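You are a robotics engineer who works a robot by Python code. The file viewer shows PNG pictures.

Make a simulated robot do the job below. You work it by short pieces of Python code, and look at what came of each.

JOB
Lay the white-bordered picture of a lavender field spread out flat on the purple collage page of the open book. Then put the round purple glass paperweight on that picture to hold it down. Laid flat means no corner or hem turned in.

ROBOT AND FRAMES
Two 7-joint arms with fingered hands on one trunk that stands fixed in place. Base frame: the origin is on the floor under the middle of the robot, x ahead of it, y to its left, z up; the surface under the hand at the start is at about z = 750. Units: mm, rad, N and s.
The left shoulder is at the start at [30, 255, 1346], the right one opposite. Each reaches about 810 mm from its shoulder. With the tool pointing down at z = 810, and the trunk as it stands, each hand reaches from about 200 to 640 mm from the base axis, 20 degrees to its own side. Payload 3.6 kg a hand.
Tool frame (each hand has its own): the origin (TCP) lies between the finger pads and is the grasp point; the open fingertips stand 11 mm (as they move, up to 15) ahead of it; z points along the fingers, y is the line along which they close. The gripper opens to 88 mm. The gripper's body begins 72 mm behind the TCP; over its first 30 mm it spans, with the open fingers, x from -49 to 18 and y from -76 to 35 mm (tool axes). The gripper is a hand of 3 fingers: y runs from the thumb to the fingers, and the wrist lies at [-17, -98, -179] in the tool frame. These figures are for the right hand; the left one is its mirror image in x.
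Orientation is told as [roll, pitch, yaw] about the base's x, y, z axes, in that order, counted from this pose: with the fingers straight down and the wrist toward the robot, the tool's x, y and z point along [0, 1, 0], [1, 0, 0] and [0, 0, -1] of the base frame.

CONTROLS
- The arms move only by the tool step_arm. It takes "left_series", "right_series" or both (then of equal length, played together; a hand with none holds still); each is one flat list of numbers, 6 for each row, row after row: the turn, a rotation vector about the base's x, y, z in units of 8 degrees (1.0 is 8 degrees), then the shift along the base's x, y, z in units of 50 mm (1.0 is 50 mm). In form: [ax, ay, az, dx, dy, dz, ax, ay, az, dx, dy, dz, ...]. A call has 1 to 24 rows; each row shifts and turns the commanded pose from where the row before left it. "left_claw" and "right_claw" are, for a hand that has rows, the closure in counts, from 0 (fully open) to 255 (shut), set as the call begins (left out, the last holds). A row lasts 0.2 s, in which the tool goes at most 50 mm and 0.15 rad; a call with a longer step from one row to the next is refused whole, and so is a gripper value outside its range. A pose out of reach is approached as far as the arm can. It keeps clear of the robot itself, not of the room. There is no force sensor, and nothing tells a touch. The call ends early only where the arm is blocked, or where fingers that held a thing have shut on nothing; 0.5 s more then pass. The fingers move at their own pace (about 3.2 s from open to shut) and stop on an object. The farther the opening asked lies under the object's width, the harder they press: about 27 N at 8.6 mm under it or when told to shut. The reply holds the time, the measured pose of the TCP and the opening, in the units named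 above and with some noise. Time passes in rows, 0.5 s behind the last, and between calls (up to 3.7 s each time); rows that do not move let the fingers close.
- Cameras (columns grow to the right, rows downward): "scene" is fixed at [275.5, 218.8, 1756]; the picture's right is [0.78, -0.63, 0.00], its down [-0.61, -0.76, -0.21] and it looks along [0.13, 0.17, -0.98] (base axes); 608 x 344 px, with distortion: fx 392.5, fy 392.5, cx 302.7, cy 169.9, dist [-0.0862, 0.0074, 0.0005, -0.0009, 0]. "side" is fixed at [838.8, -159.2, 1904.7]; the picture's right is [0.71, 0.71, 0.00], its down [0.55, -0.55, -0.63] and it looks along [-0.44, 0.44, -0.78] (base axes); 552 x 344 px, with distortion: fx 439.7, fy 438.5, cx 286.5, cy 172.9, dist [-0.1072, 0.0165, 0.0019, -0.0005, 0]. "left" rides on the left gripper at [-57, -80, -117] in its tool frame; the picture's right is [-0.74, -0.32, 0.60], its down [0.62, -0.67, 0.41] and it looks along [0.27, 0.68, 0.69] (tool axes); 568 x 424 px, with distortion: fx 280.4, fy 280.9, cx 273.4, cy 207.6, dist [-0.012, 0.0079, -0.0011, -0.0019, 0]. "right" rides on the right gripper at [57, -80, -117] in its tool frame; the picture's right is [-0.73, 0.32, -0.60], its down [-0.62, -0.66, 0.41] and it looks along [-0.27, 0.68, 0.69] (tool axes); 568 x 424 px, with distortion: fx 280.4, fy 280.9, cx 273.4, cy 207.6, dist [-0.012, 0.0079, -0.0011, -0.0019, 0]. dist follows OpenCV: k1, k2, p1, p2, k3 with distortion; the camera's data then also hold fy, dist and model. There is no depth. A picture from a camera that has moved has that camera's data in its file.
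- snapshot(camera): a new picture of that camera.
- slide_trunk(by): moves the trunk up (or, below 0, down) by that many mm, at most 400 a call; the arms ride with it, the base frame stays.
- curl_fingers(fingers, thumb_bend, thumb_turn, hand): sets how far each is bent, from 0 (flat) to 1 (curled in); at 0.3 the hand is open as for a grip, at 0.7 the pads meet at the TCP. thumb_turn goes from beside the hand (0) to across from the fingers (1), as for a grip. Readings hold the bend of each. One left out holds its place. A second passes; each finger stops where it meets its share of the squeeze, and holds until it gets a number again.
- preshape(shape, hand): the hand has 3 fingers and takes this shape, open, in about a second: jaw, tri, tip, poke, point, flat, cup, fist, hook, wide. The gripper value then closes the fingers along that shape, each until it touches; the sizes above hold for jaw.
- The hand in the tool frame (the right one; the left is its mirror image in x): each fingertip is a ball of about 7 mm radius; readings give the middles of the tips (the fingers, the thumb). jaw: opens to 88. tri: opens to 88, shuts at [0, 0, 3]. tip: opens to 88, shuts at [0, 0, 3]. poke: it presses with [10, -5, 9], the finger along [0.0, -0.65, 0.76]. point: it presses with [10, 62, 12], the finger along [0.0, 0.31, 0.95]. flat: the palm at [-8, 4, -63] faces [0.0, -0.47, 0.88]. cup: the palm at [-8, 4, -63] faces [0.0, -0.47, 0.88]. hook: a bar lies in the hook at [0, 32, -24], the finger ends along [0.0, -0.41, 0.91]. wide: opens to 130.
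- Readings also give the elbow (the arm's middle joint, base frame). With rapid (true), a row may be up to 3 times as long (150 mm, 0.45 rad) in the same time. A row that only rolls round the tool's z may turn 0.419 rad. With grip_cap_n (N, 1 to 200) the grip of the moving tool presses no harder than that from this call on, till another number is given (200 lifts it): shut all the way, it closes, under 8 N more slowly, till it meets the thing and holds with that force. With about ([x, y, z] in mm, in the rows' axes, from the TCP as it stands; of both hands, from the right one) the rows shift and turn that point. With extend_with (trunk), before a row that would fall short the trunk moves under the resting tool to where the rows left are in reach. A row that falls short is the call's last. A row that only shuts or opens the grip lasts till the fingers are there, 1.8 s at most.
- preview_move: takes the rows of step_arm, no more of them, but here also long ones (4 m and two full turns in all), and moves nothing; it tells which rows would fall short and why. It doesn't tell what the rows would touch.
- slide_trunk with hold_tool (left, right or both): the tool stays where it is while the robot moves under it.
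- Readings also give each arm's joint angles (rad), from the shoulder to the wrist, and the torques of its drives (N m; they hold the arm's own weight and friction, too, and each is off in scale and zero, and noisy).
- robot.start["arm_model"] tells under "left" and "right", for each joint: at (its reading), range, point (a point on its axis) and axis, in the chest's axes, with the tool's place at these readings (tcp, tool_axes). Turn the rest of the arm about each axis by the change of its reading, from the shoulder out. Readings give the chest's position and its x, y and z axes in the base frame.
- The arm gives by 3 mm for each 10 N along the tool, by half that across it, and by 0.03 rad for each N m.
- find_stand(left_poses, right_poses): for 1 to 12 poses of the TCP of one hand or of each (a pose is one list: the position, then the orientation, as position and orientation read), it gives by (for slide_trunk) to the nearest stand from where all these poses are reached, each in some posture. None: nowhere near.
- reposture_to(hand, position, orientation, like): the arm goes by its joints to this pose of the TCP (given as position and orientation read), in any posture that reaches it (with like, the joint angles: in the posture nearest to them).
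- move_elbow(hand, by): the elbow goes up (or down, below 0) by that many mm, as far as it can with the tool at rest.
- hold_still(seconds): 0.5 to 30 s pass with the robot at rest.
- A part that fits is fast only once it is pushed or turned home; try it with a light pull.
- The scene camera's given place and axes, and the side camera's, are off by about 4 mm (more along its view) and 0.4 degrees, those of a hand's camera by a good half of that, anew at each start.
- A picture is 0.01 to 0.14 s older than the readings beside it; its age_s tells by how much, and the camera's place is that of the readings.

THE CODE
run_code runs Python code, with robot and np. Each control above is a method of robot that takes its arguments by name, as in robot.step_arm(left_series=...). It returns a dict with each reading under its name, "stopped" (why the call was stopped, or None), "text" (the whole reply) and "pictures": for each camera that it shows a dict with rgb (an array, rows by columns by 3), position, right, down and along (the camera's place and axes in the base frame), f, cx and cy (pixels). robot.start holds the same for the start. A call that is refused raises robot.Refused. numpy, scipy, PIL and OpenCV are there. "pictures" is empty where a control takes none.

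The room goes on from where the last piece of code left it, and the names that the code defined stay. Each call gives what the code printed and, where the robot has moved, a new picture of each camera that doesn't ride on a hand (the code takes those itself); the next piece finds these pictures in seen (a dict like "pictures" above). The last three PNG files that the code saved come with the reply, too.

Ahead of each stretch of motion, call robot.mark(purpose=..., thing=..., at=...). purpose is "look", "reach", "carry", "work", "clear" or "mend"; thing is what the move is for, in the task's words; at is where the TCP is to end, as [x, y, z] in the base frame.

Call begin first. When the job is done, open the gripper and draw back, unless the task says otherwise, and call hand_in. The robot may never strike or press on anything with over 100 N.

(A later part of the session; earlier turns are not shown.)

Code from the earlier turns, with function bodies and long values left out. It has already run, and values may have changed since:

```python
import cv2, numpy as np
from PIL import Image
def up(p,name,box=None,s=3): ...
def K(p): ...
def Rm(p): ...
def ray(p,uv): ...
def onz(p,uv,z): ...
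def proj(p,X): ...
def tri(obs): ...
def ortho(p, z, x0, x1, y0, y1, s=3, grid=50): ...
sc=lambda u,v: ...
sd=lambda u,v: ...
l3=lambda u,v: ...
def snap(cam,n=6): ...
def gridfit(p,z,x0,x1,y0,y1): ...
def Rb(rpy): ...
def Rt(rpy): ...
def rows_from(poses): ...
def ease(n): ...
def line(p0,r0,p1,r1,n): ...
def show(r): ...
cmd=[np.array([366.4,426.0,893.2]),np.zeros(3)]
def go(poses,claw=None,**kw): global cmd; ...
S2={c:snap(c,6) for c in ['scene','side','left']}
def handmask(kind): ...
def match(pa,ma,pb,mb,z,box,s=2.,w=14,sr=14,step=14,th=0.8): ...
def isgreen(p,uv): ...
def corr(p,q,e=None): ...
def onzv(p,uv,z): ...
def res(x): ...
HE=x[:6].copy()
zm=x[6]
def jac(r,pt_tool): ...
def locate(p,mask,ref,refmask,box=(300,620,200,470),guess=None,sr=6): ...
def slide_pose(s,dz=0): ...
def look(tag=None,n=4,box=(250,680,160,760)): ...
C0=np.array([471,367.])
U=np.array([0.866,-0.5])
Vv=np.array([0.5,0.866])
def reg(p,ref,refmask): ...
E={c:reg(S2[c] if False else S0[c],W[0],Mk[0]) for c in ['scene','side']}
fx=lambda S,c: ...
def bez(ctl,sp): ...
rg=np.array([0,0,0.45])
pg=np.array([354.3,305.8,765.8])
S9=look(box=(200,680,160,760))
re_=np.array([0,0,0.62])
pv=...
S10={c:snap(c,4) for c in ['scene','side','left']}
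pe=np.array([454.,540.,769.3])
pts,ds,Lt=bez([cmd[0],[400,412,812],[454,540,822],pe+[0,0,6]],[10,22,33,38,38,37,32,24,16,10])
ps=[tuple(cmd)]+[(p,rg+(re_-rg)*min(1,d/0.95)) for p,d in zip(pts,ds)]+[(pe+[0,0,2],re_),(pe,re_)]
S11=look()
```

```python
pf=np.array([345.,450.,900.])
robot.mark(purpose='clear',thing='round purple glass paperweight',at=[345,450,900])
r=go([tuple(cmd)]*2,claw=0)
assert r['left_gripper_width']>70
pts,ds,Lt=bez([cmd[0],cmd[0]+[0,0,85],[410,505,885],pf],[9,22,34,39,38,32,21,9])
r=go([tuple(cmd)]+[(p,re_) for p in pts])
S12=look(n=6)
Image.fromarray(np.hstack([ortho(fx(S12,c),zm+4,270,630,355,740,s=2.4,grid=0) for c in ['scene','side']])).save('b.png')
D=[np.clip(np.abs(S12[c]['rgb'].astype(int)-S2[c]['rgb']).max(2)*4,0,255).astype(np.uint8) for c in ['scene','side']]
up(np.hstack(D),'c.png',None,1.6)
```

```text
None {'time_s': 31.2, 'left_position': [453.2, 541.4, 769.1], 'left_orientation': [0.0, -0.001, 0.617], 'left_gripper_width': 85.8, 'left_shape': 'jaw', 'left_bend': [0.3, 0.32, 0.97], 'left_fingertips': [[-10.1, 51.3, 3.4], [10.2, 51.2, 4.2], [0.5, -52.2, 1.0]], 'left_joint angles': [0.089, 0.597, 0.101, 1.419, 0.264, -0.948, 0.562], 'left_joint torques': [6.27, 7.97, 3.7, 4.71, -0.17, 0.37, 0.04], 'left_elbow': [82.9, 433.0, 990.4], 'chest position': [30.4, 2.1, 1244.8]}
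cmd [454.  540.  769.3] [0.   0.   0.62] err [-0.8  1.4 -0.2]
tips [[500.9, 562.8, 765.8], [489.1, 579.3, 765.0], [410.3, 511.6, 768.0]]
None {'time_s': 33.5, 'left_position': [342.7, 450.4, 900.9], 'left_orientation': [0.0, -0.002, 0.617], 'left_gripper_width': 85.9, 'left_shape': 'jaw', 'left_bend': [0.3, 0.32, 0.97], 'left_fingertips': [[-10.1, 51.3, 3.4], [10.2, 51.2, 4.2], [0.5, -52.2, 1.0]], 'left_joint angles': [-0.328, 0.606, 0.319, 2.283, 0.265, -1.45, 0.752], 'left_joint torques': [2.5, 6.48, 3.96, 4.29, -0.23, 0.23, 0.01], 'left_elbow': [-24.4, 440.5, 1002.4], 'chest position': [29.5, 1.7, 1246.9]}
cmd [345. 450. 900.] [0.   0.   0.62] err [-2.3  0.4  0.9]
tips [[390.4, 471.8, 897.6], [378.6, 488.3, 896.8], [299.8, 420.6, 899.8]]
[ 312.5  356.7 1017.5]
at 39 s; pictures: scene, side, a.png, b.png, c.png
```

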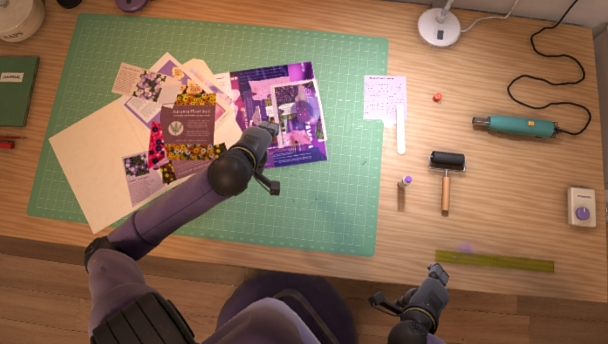

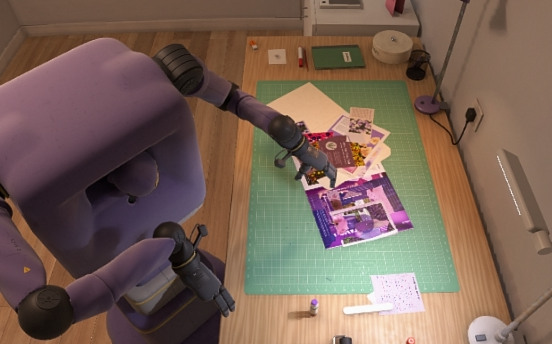

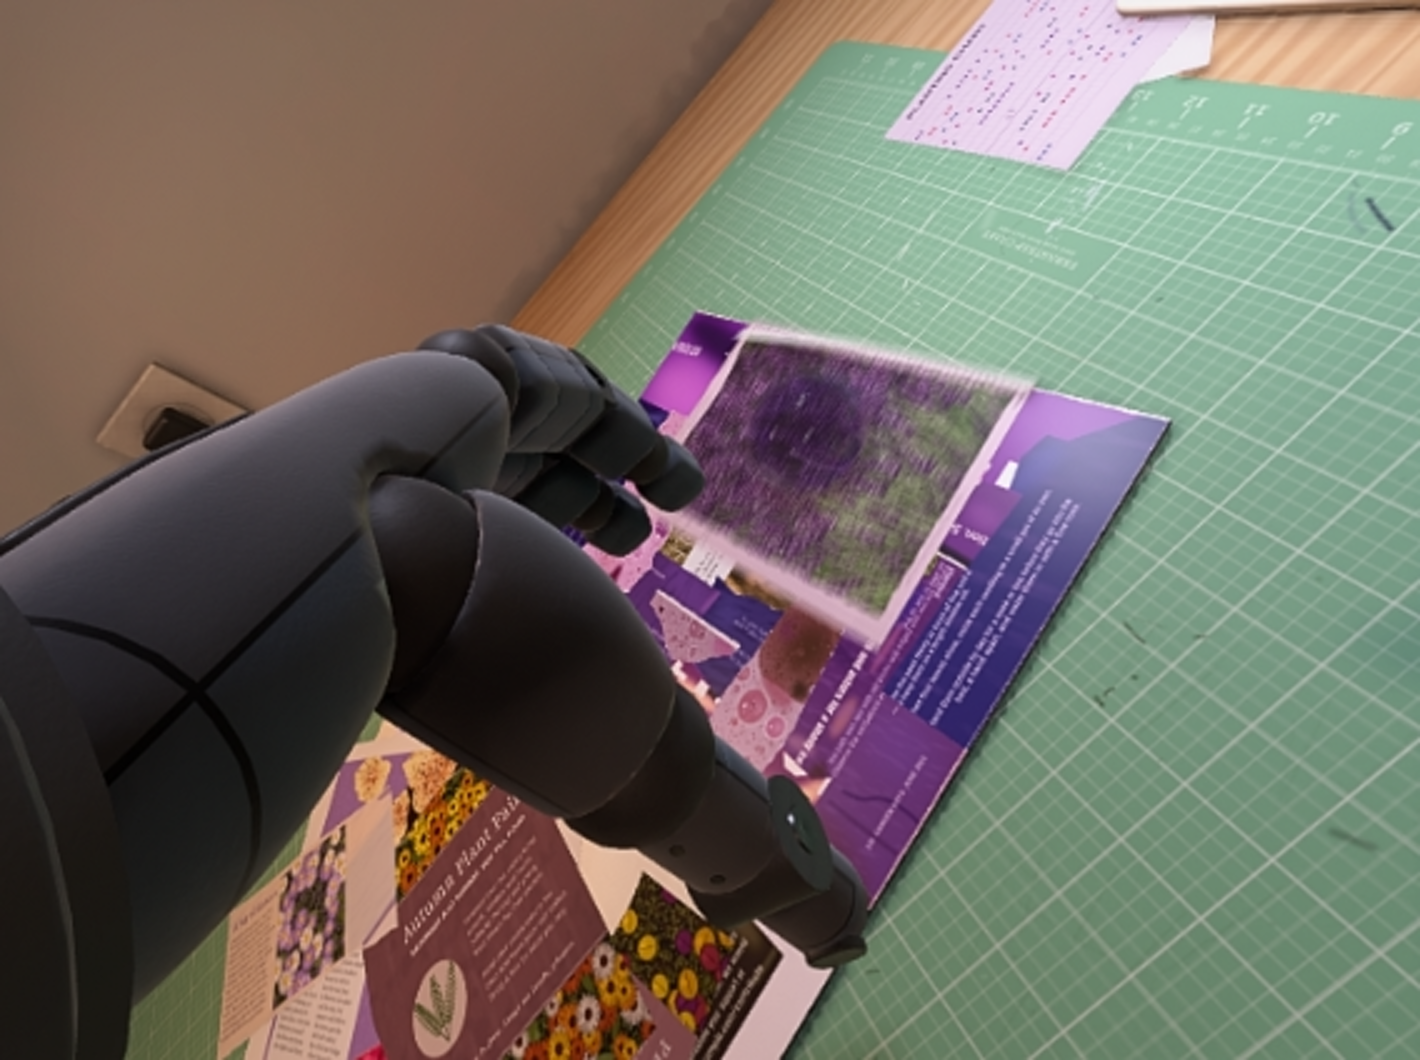

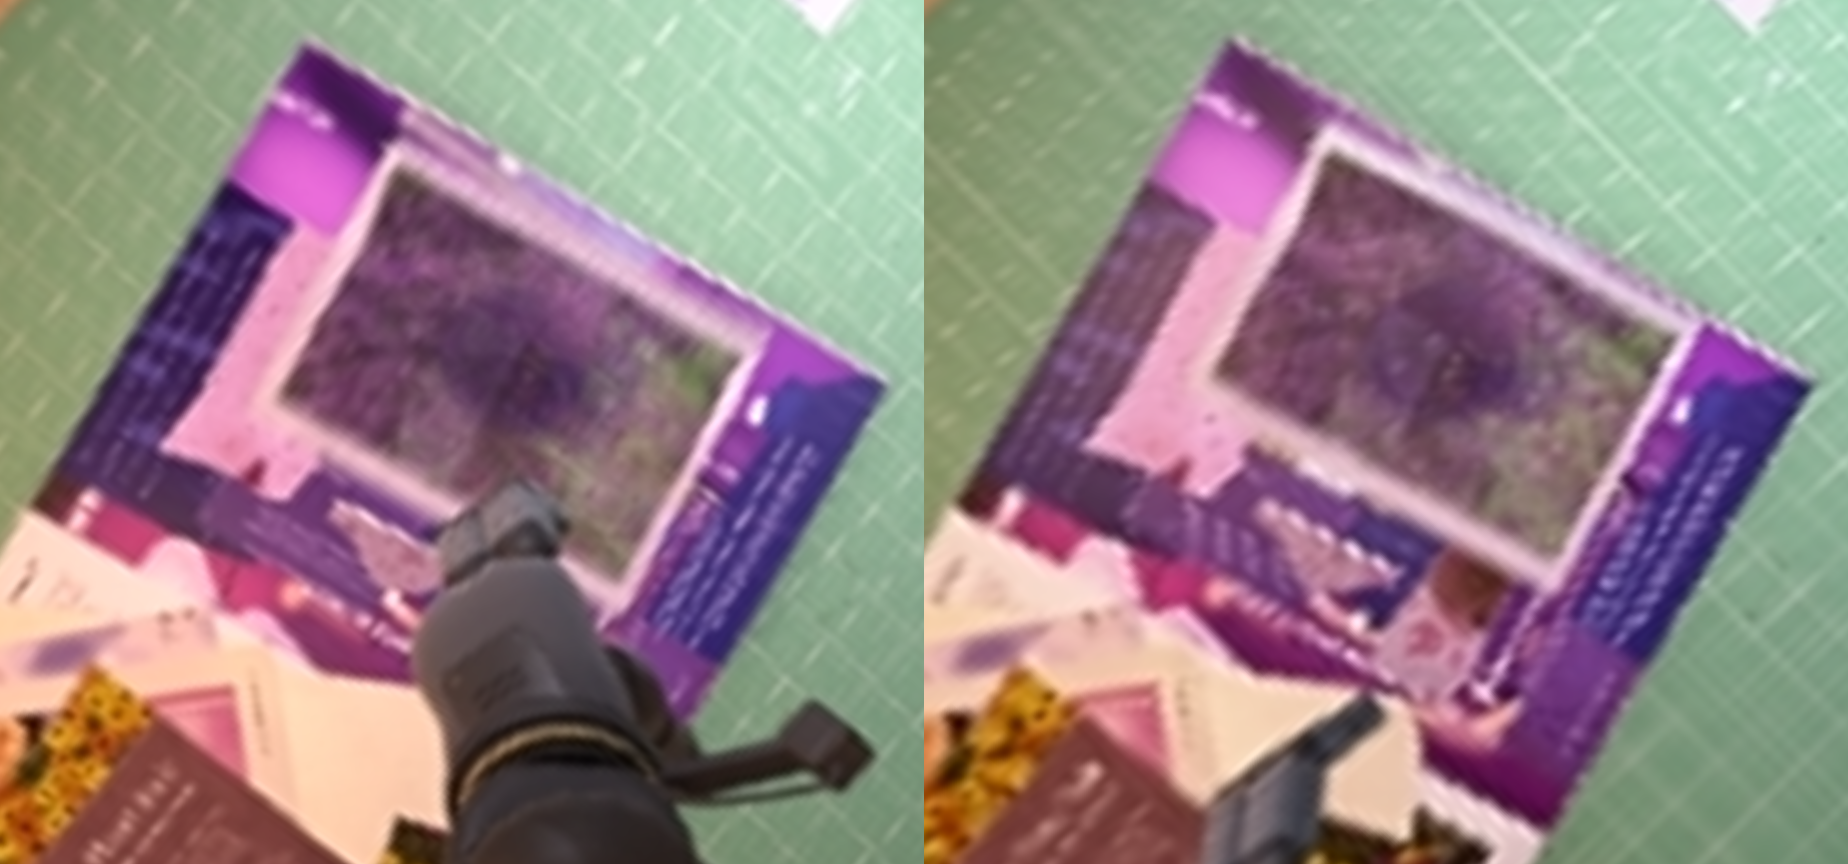

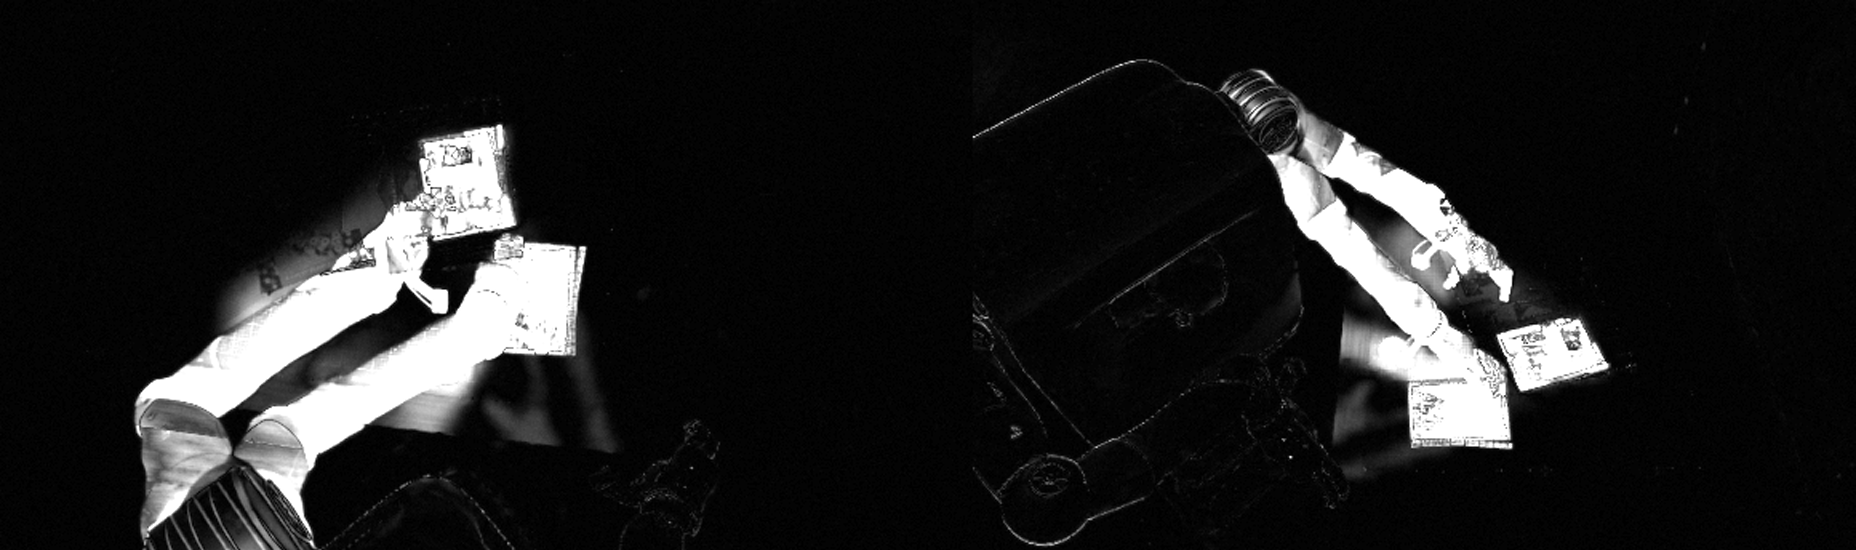

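```python
prev=dict(seen)
T1={c:snap(c,1) for c in ['left','scene','side']}
T2={c:snap(c,1) for c in ['left']}
up(T1['left'],'a.png',(230,90,500,310),6)
bx=(340,660,340,700)
Image.fromarray(np.hstack([ortho(fx(S,'side'),zm+4,*bx,s=2.4,grid=20) for S in (prev,T1)])).save('b.png')
Image.fromarray(np.hstack([ortho(corr(S['left'],HE),755,*bx,s=2.4,grid=20) for S in (T1,T2)])).save('c.png')
```

```text
at 44 s; pictures: a.png, b.png, c.png
```

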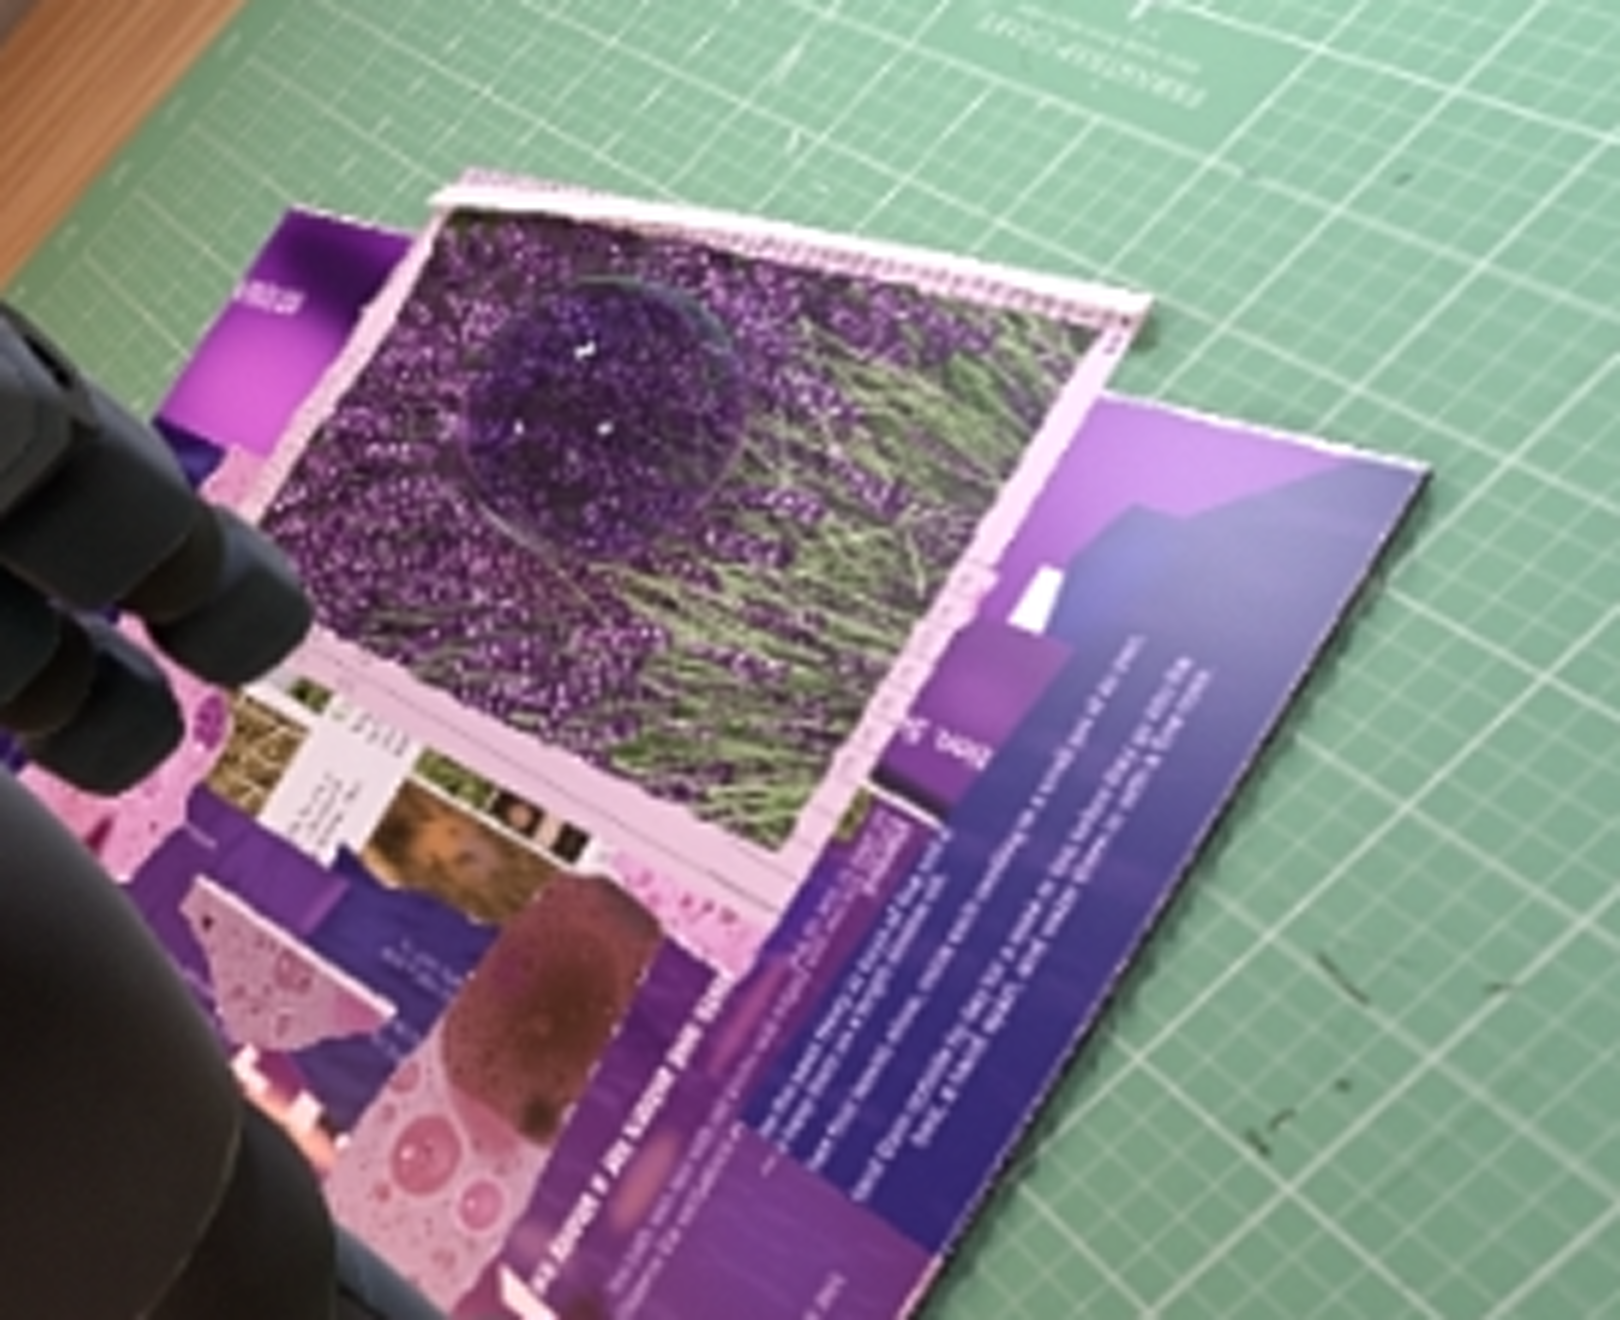

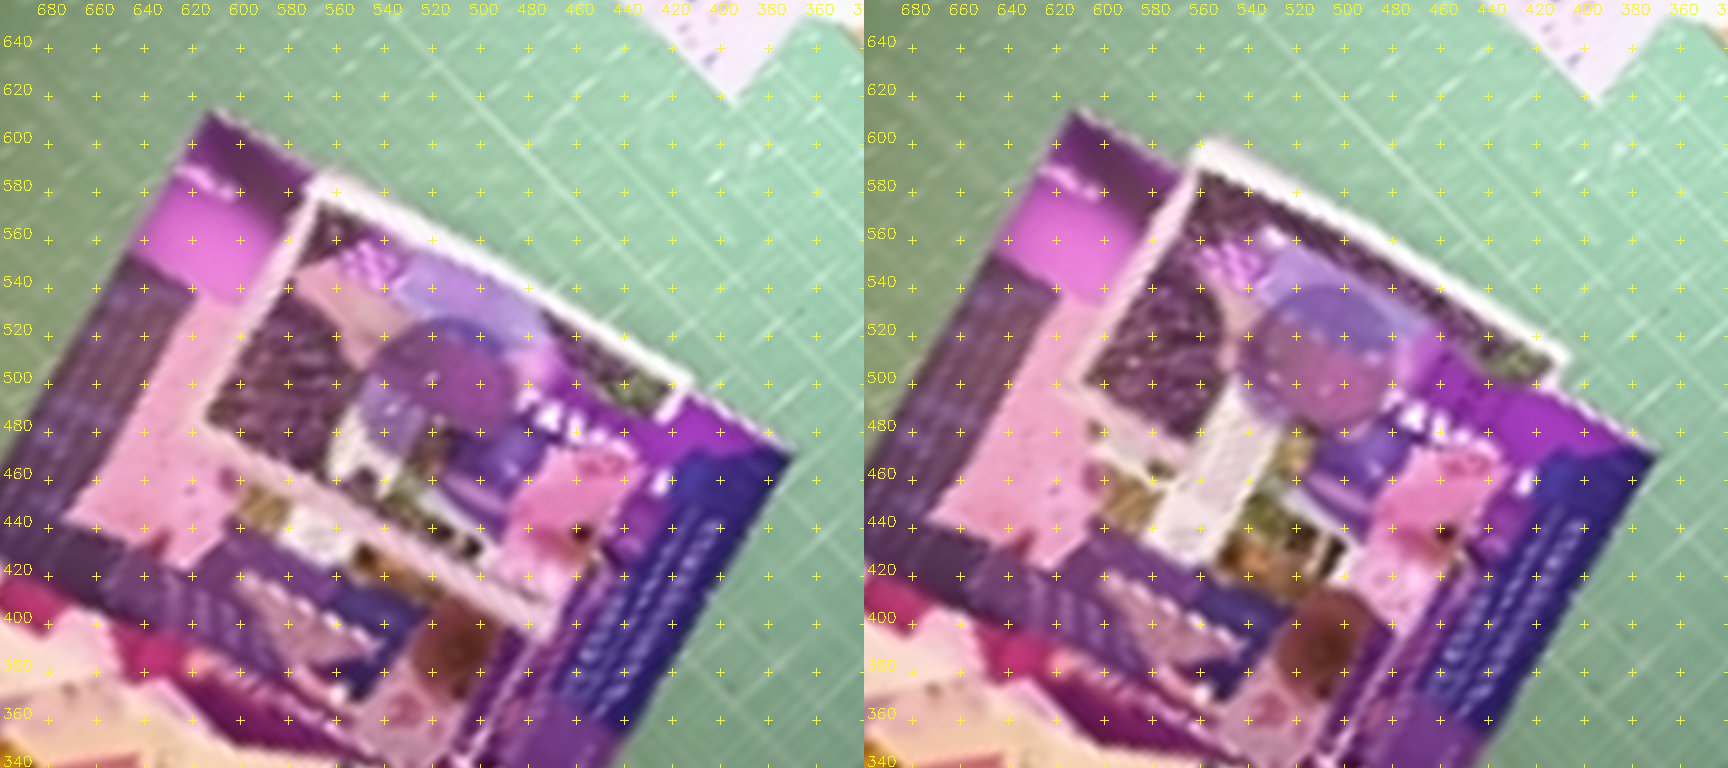

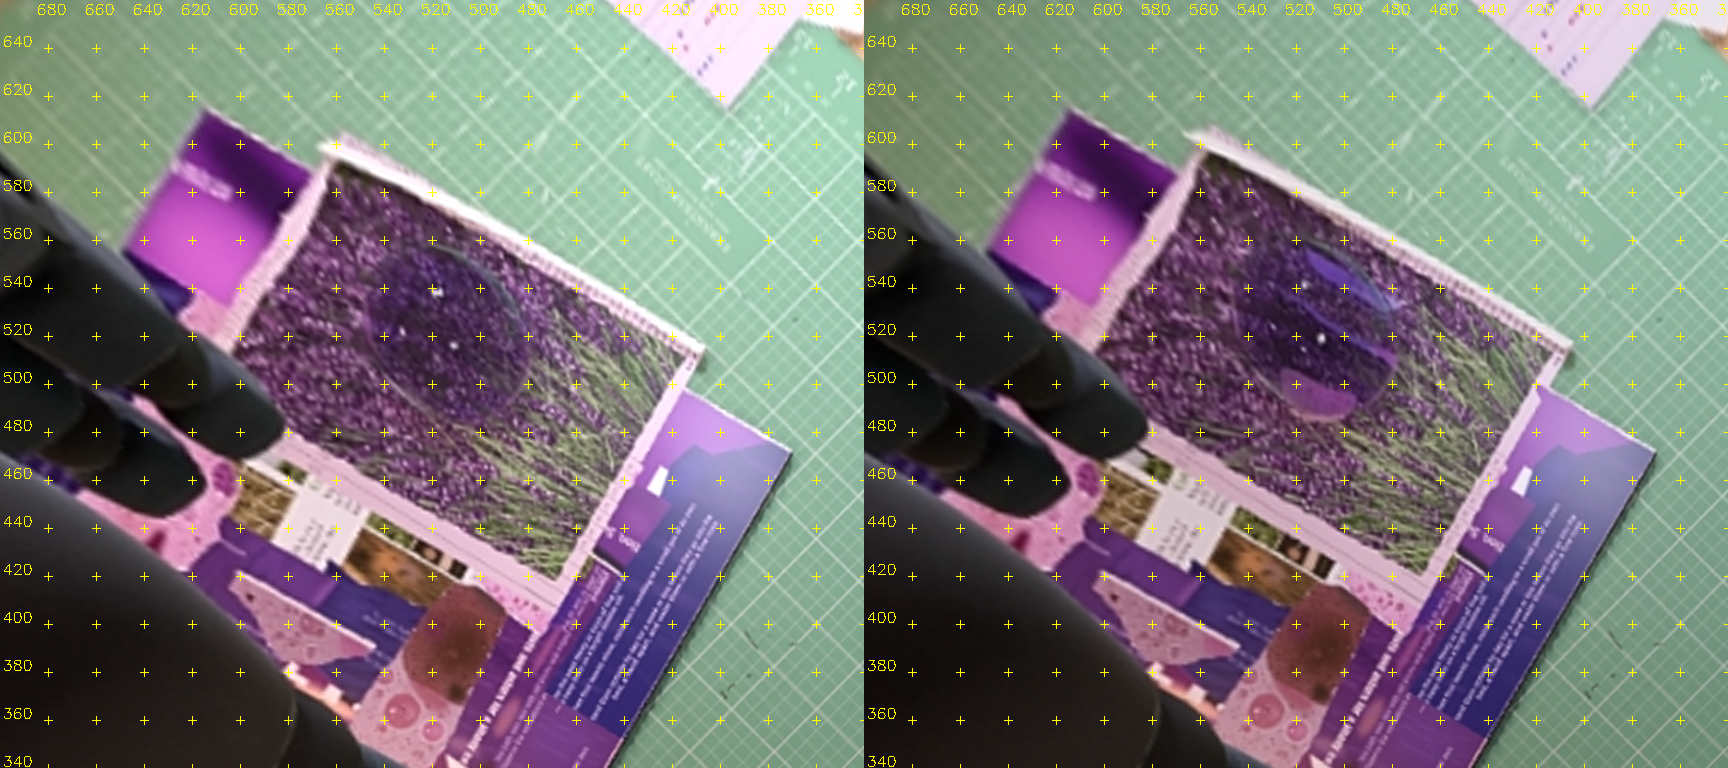

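```python
def pageview(p,z,u0,u1,v0,v1,s=1.):
    us=u0+np.arange(int((u1-u0)*s))/s; vs=v1-np.arange(int((v1-v0)*s))/s
    VV,UU=np.meshgrid(vs,us,indexing='ij'); XY=C0+UU[...,None]*U+VV[...,None]*Vv
    uv=proj(p,np.c_[XY.reshape(-1,2),np.full(UU.size,z)]).reshape(UU.shape+(2,)).astype(np.float32)
    return cv2.remap(p['rgb'],uv[...,0],uv[...,1],cv2.INTER_CUBIC),us,vs
def overhang(p):
    im,us,vs=pageview(corr(p,np.zeros(6),E['side']),zm+3,-6,95,15,270)
    m=im[...,0].astype(int)>im[...,1].astype(int)-22
    m[:,:4]=True
    run=np.cumprod(m,1).sum(1)+us[0]
    ue=np.mean([np.median(run[(vs>75)&(vs<125)]),np.median(run[(vs>160)&(vs<210)])])
    on=vs[run>max(ue/2,3)]
    return np.array([ue,(np.percentile(on,2)+np.percentile(on,98))/2 if len(on)>50 else np.nan])
o1=overhang(T1['side']);c1=np.array([513.6,508.])
tow=lambda d:d[0]*U+d[1]*Vv
pA=snap('side',1);oA=overhang(pA);dA=oA-o1;print(o1,oA)
assert -5<dA[0]<40 and abs(dA[1])<15
cA=c1+tow(dA);vel=U*dA[0]/4.5
tgt=np.r_[cA+vel*3.0,767.8]
robot.mark(purpose='mend',thing='round purple glass paperweight',at=[float(v) for v in tgt.round()])
pts,ds,Lt=bez([cmd[0],[430,478,880],tgt+[0,0,85],tgt],[14,32,42,44,42,36,24,12,5])
r=go([tuple(cmd)]+[(p,re_) for p in pts])
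pB=snap('side',1);oB=overhang(pB);print(oB)
dB=oB-oA
if not abs(dB[1])<8: dB[1]=0
assert -5<dB[0]<30
t2=np.r_[cA+tow(dB)+U*dB[0]/2.7*1.1,767.8];print(tgt,t2)
c=cmd[0].copy()
r=go([tuple(cmd)]+[(c+(t2-c)*s,re_) for s in (0.6,1,1,1,1)],claw=255)
pC=snap('left',1)
if 46<r['left_gripper_width']<58:
    r=go([tuple(cmd)]+[(t2+[0,0,d],re_) for d in (4,12,20,24)])
T3={c:snap(c,1) for c in ['left','scene','side']}
up(np.hstack([pC['rgb'][60:,180:],T3['left']['rgb'][60:,180:]]),'a.png',None,2.4)
Image.fromarray(np.hstack([pageview(corr(p,np.zeros(6),E['side']),zm+4,-150,110,-10,300,2.4)[0] for p in (pA,pB,T3['side'])])).save('b.png')
```

```text
[ 22.5 144.5] [ 30.5 145.5]
None {'time_s': 50.2, 'left_position': [524.4, 502.0, 768.6], 'left_orientation': [0.001, -0.001, 0.617], 'left_gripper_width': 85.9, 'left_shape': 'jaw', 'left_bend': [0.3, 0.32, 0.97], 'left_fingertips': [[-10.1, 51.3, 3.4], [10.2, 51.2, 4.2], [0.5, -52.2, 1.0]], 'left_joint angles': [0.351, 0.515, -0.054, 1.211, 0.155, -0.951, 0.611], 'left_joint torques': [8.72, 6.11, 3.14, 4.98, -0.23, 0.33, 0.05], 'left_elbow': [149.7, 407.5, 995.1], 'chest position': [30.5, 1.0, 1247.8]}
cmd [525.6 502.2 767.8] [0.   0.   0.62] err [-1.2 -0.2  0.8]
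tips [[572.1, 523.4, 765.2], [560.3, 539.9, 764.5], [481.5, 472.2, 767.5]]
[ 34.5 146.5]
[525.64666667 502.19933333 767.8       ] [526.40325926 502.91718519 767.8       ]
None {'time_s': 53.2, 'left_position': [525.8, 502.6, 769.0], 'left_orientation': [0.0, 0.001, 0.618], 'left_gripper_width': 52.8, 'left_shape': 'jaw', 'left_bend': [0.46, 0.46, 1.0], 'left_fingertips': [[-10.0, 32.8, 2.7], [10.1, 32.9, 3.0], [1.1, -36.0, 2.7]], 'left_joint angles': [0.356, 0.515, -0.056, 1.203, 0.157, -0.948, 0.609], 'left_joint torques': [8.31, 5.86, 2.54, 3.96, -0.19, 0.28, 0.02], 'left_elbow': [151.0, 408.9, 992.8], 'chest position': [30.2, 0.8, 1247.8]}
cmd [526.4 502.9 767.8] [0.   0.   0.62] err [-0.6 -0.3  1.2]
tips [[558.3, 513.5, 766.3], [546.8, 529.9, 766.0], [495.8, 482.6, 766.3]]
None {'time_s': 54.9, 'left_position': [525.5, 502.0, 791.8], 'left_orientation': [0.0, 0.001, 0.618], 'left_gripper_width': 52.9, 'left_shape': 'jaw', 'left_bend': [0.46, 0.46, 1.0], 'left_fingertips': [[-10.0, 32.8, 2.7], [10.1, 32.9, 3.0], [-0.5, -35.8, 2.8]], 'left_joint angles': [0.344, 0.534, -0.04, 1.293, 0.173, -1.028, 0.607], 'left_joint torques': [10.32, 6.51, 3.48, 5.51, -0.36, 0.44, 0.07], 'left_elbow': [147.1, 412.1, 995.2], 'chest position': [30.6, 1.1, 1247.8]}
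cmd [526.4 502.9 791.8] [0.   0.   0.62] err [-0.9 -0.9  0. ]
tips [[558.0, 512.9, 789.1], [546.5, 529.3, 788.8], [496.6, 480.8, 789.0]]
at 55 s; pictures: scene, side, a.png, b.png
```

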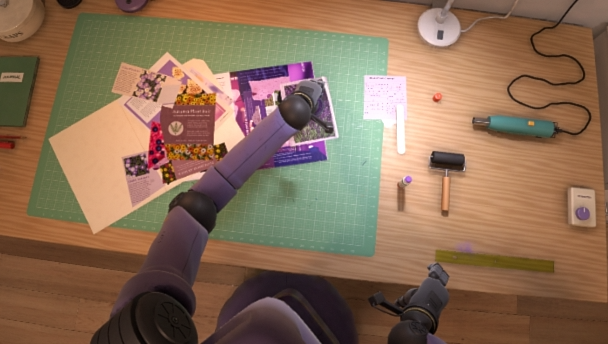

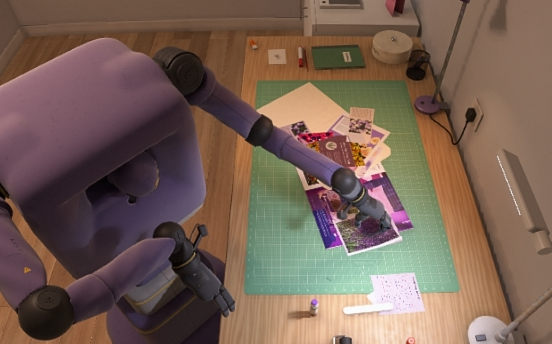

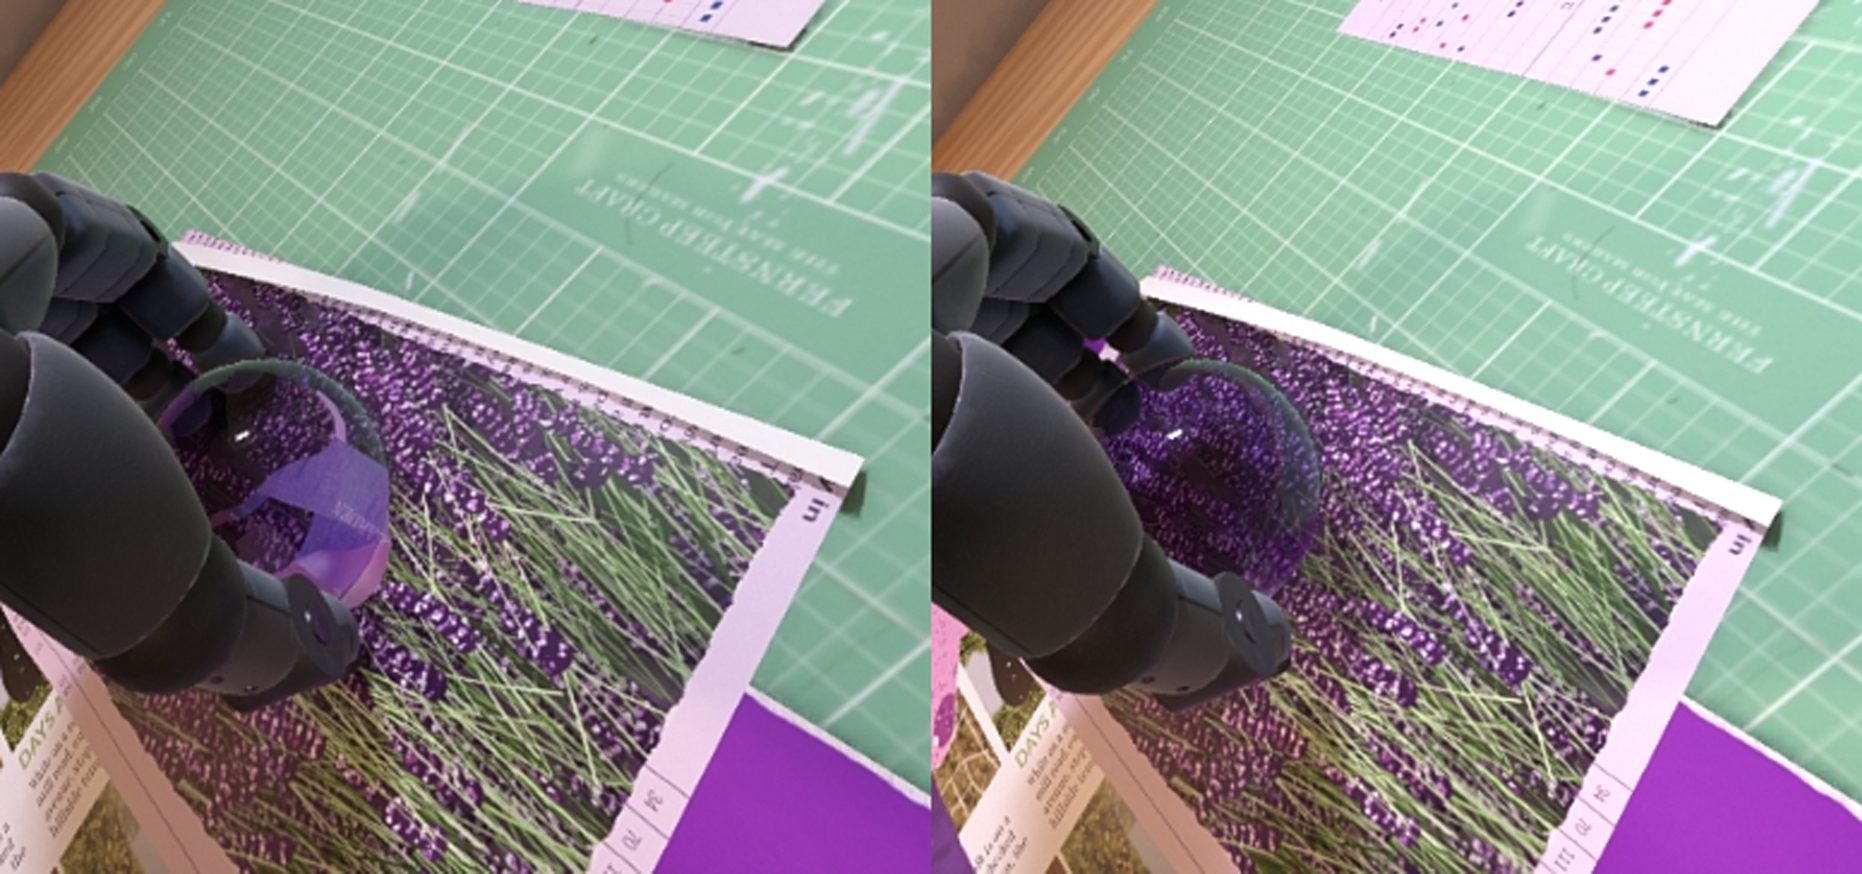

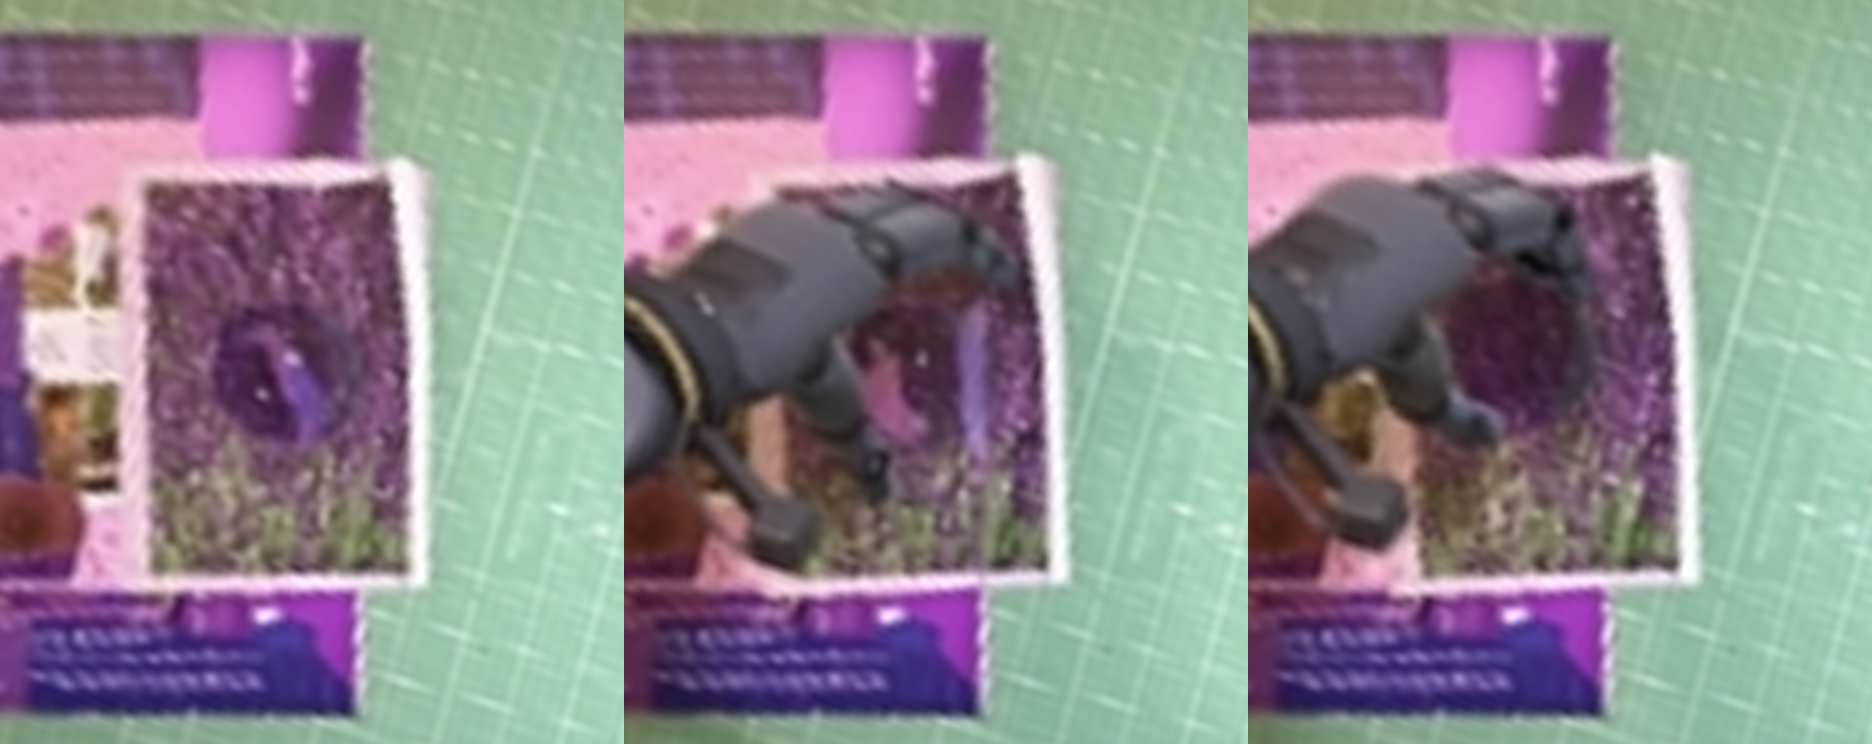

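```python
T4={c:snap(c,6) for c in ['left','scene','side','right']}
up(T4['left'],'a.png',(250,150,568,300),5.8)
Image.fromarray(np.hstack([pageview(p,z,-30,70,35,255,5.5)[0] for p,z in ((fx(T4,'scene'),zm),(fx(T4,'side'),zm),(corr(T4['left'],HE),751))])).save('b.png')
up(T4['right'],'c.png',None,2.5)
print(T4['left']['position'])
```

```text
[493.4 407.5 908.3]
at 55 s; pictures: a.png, b.png, c.png
```

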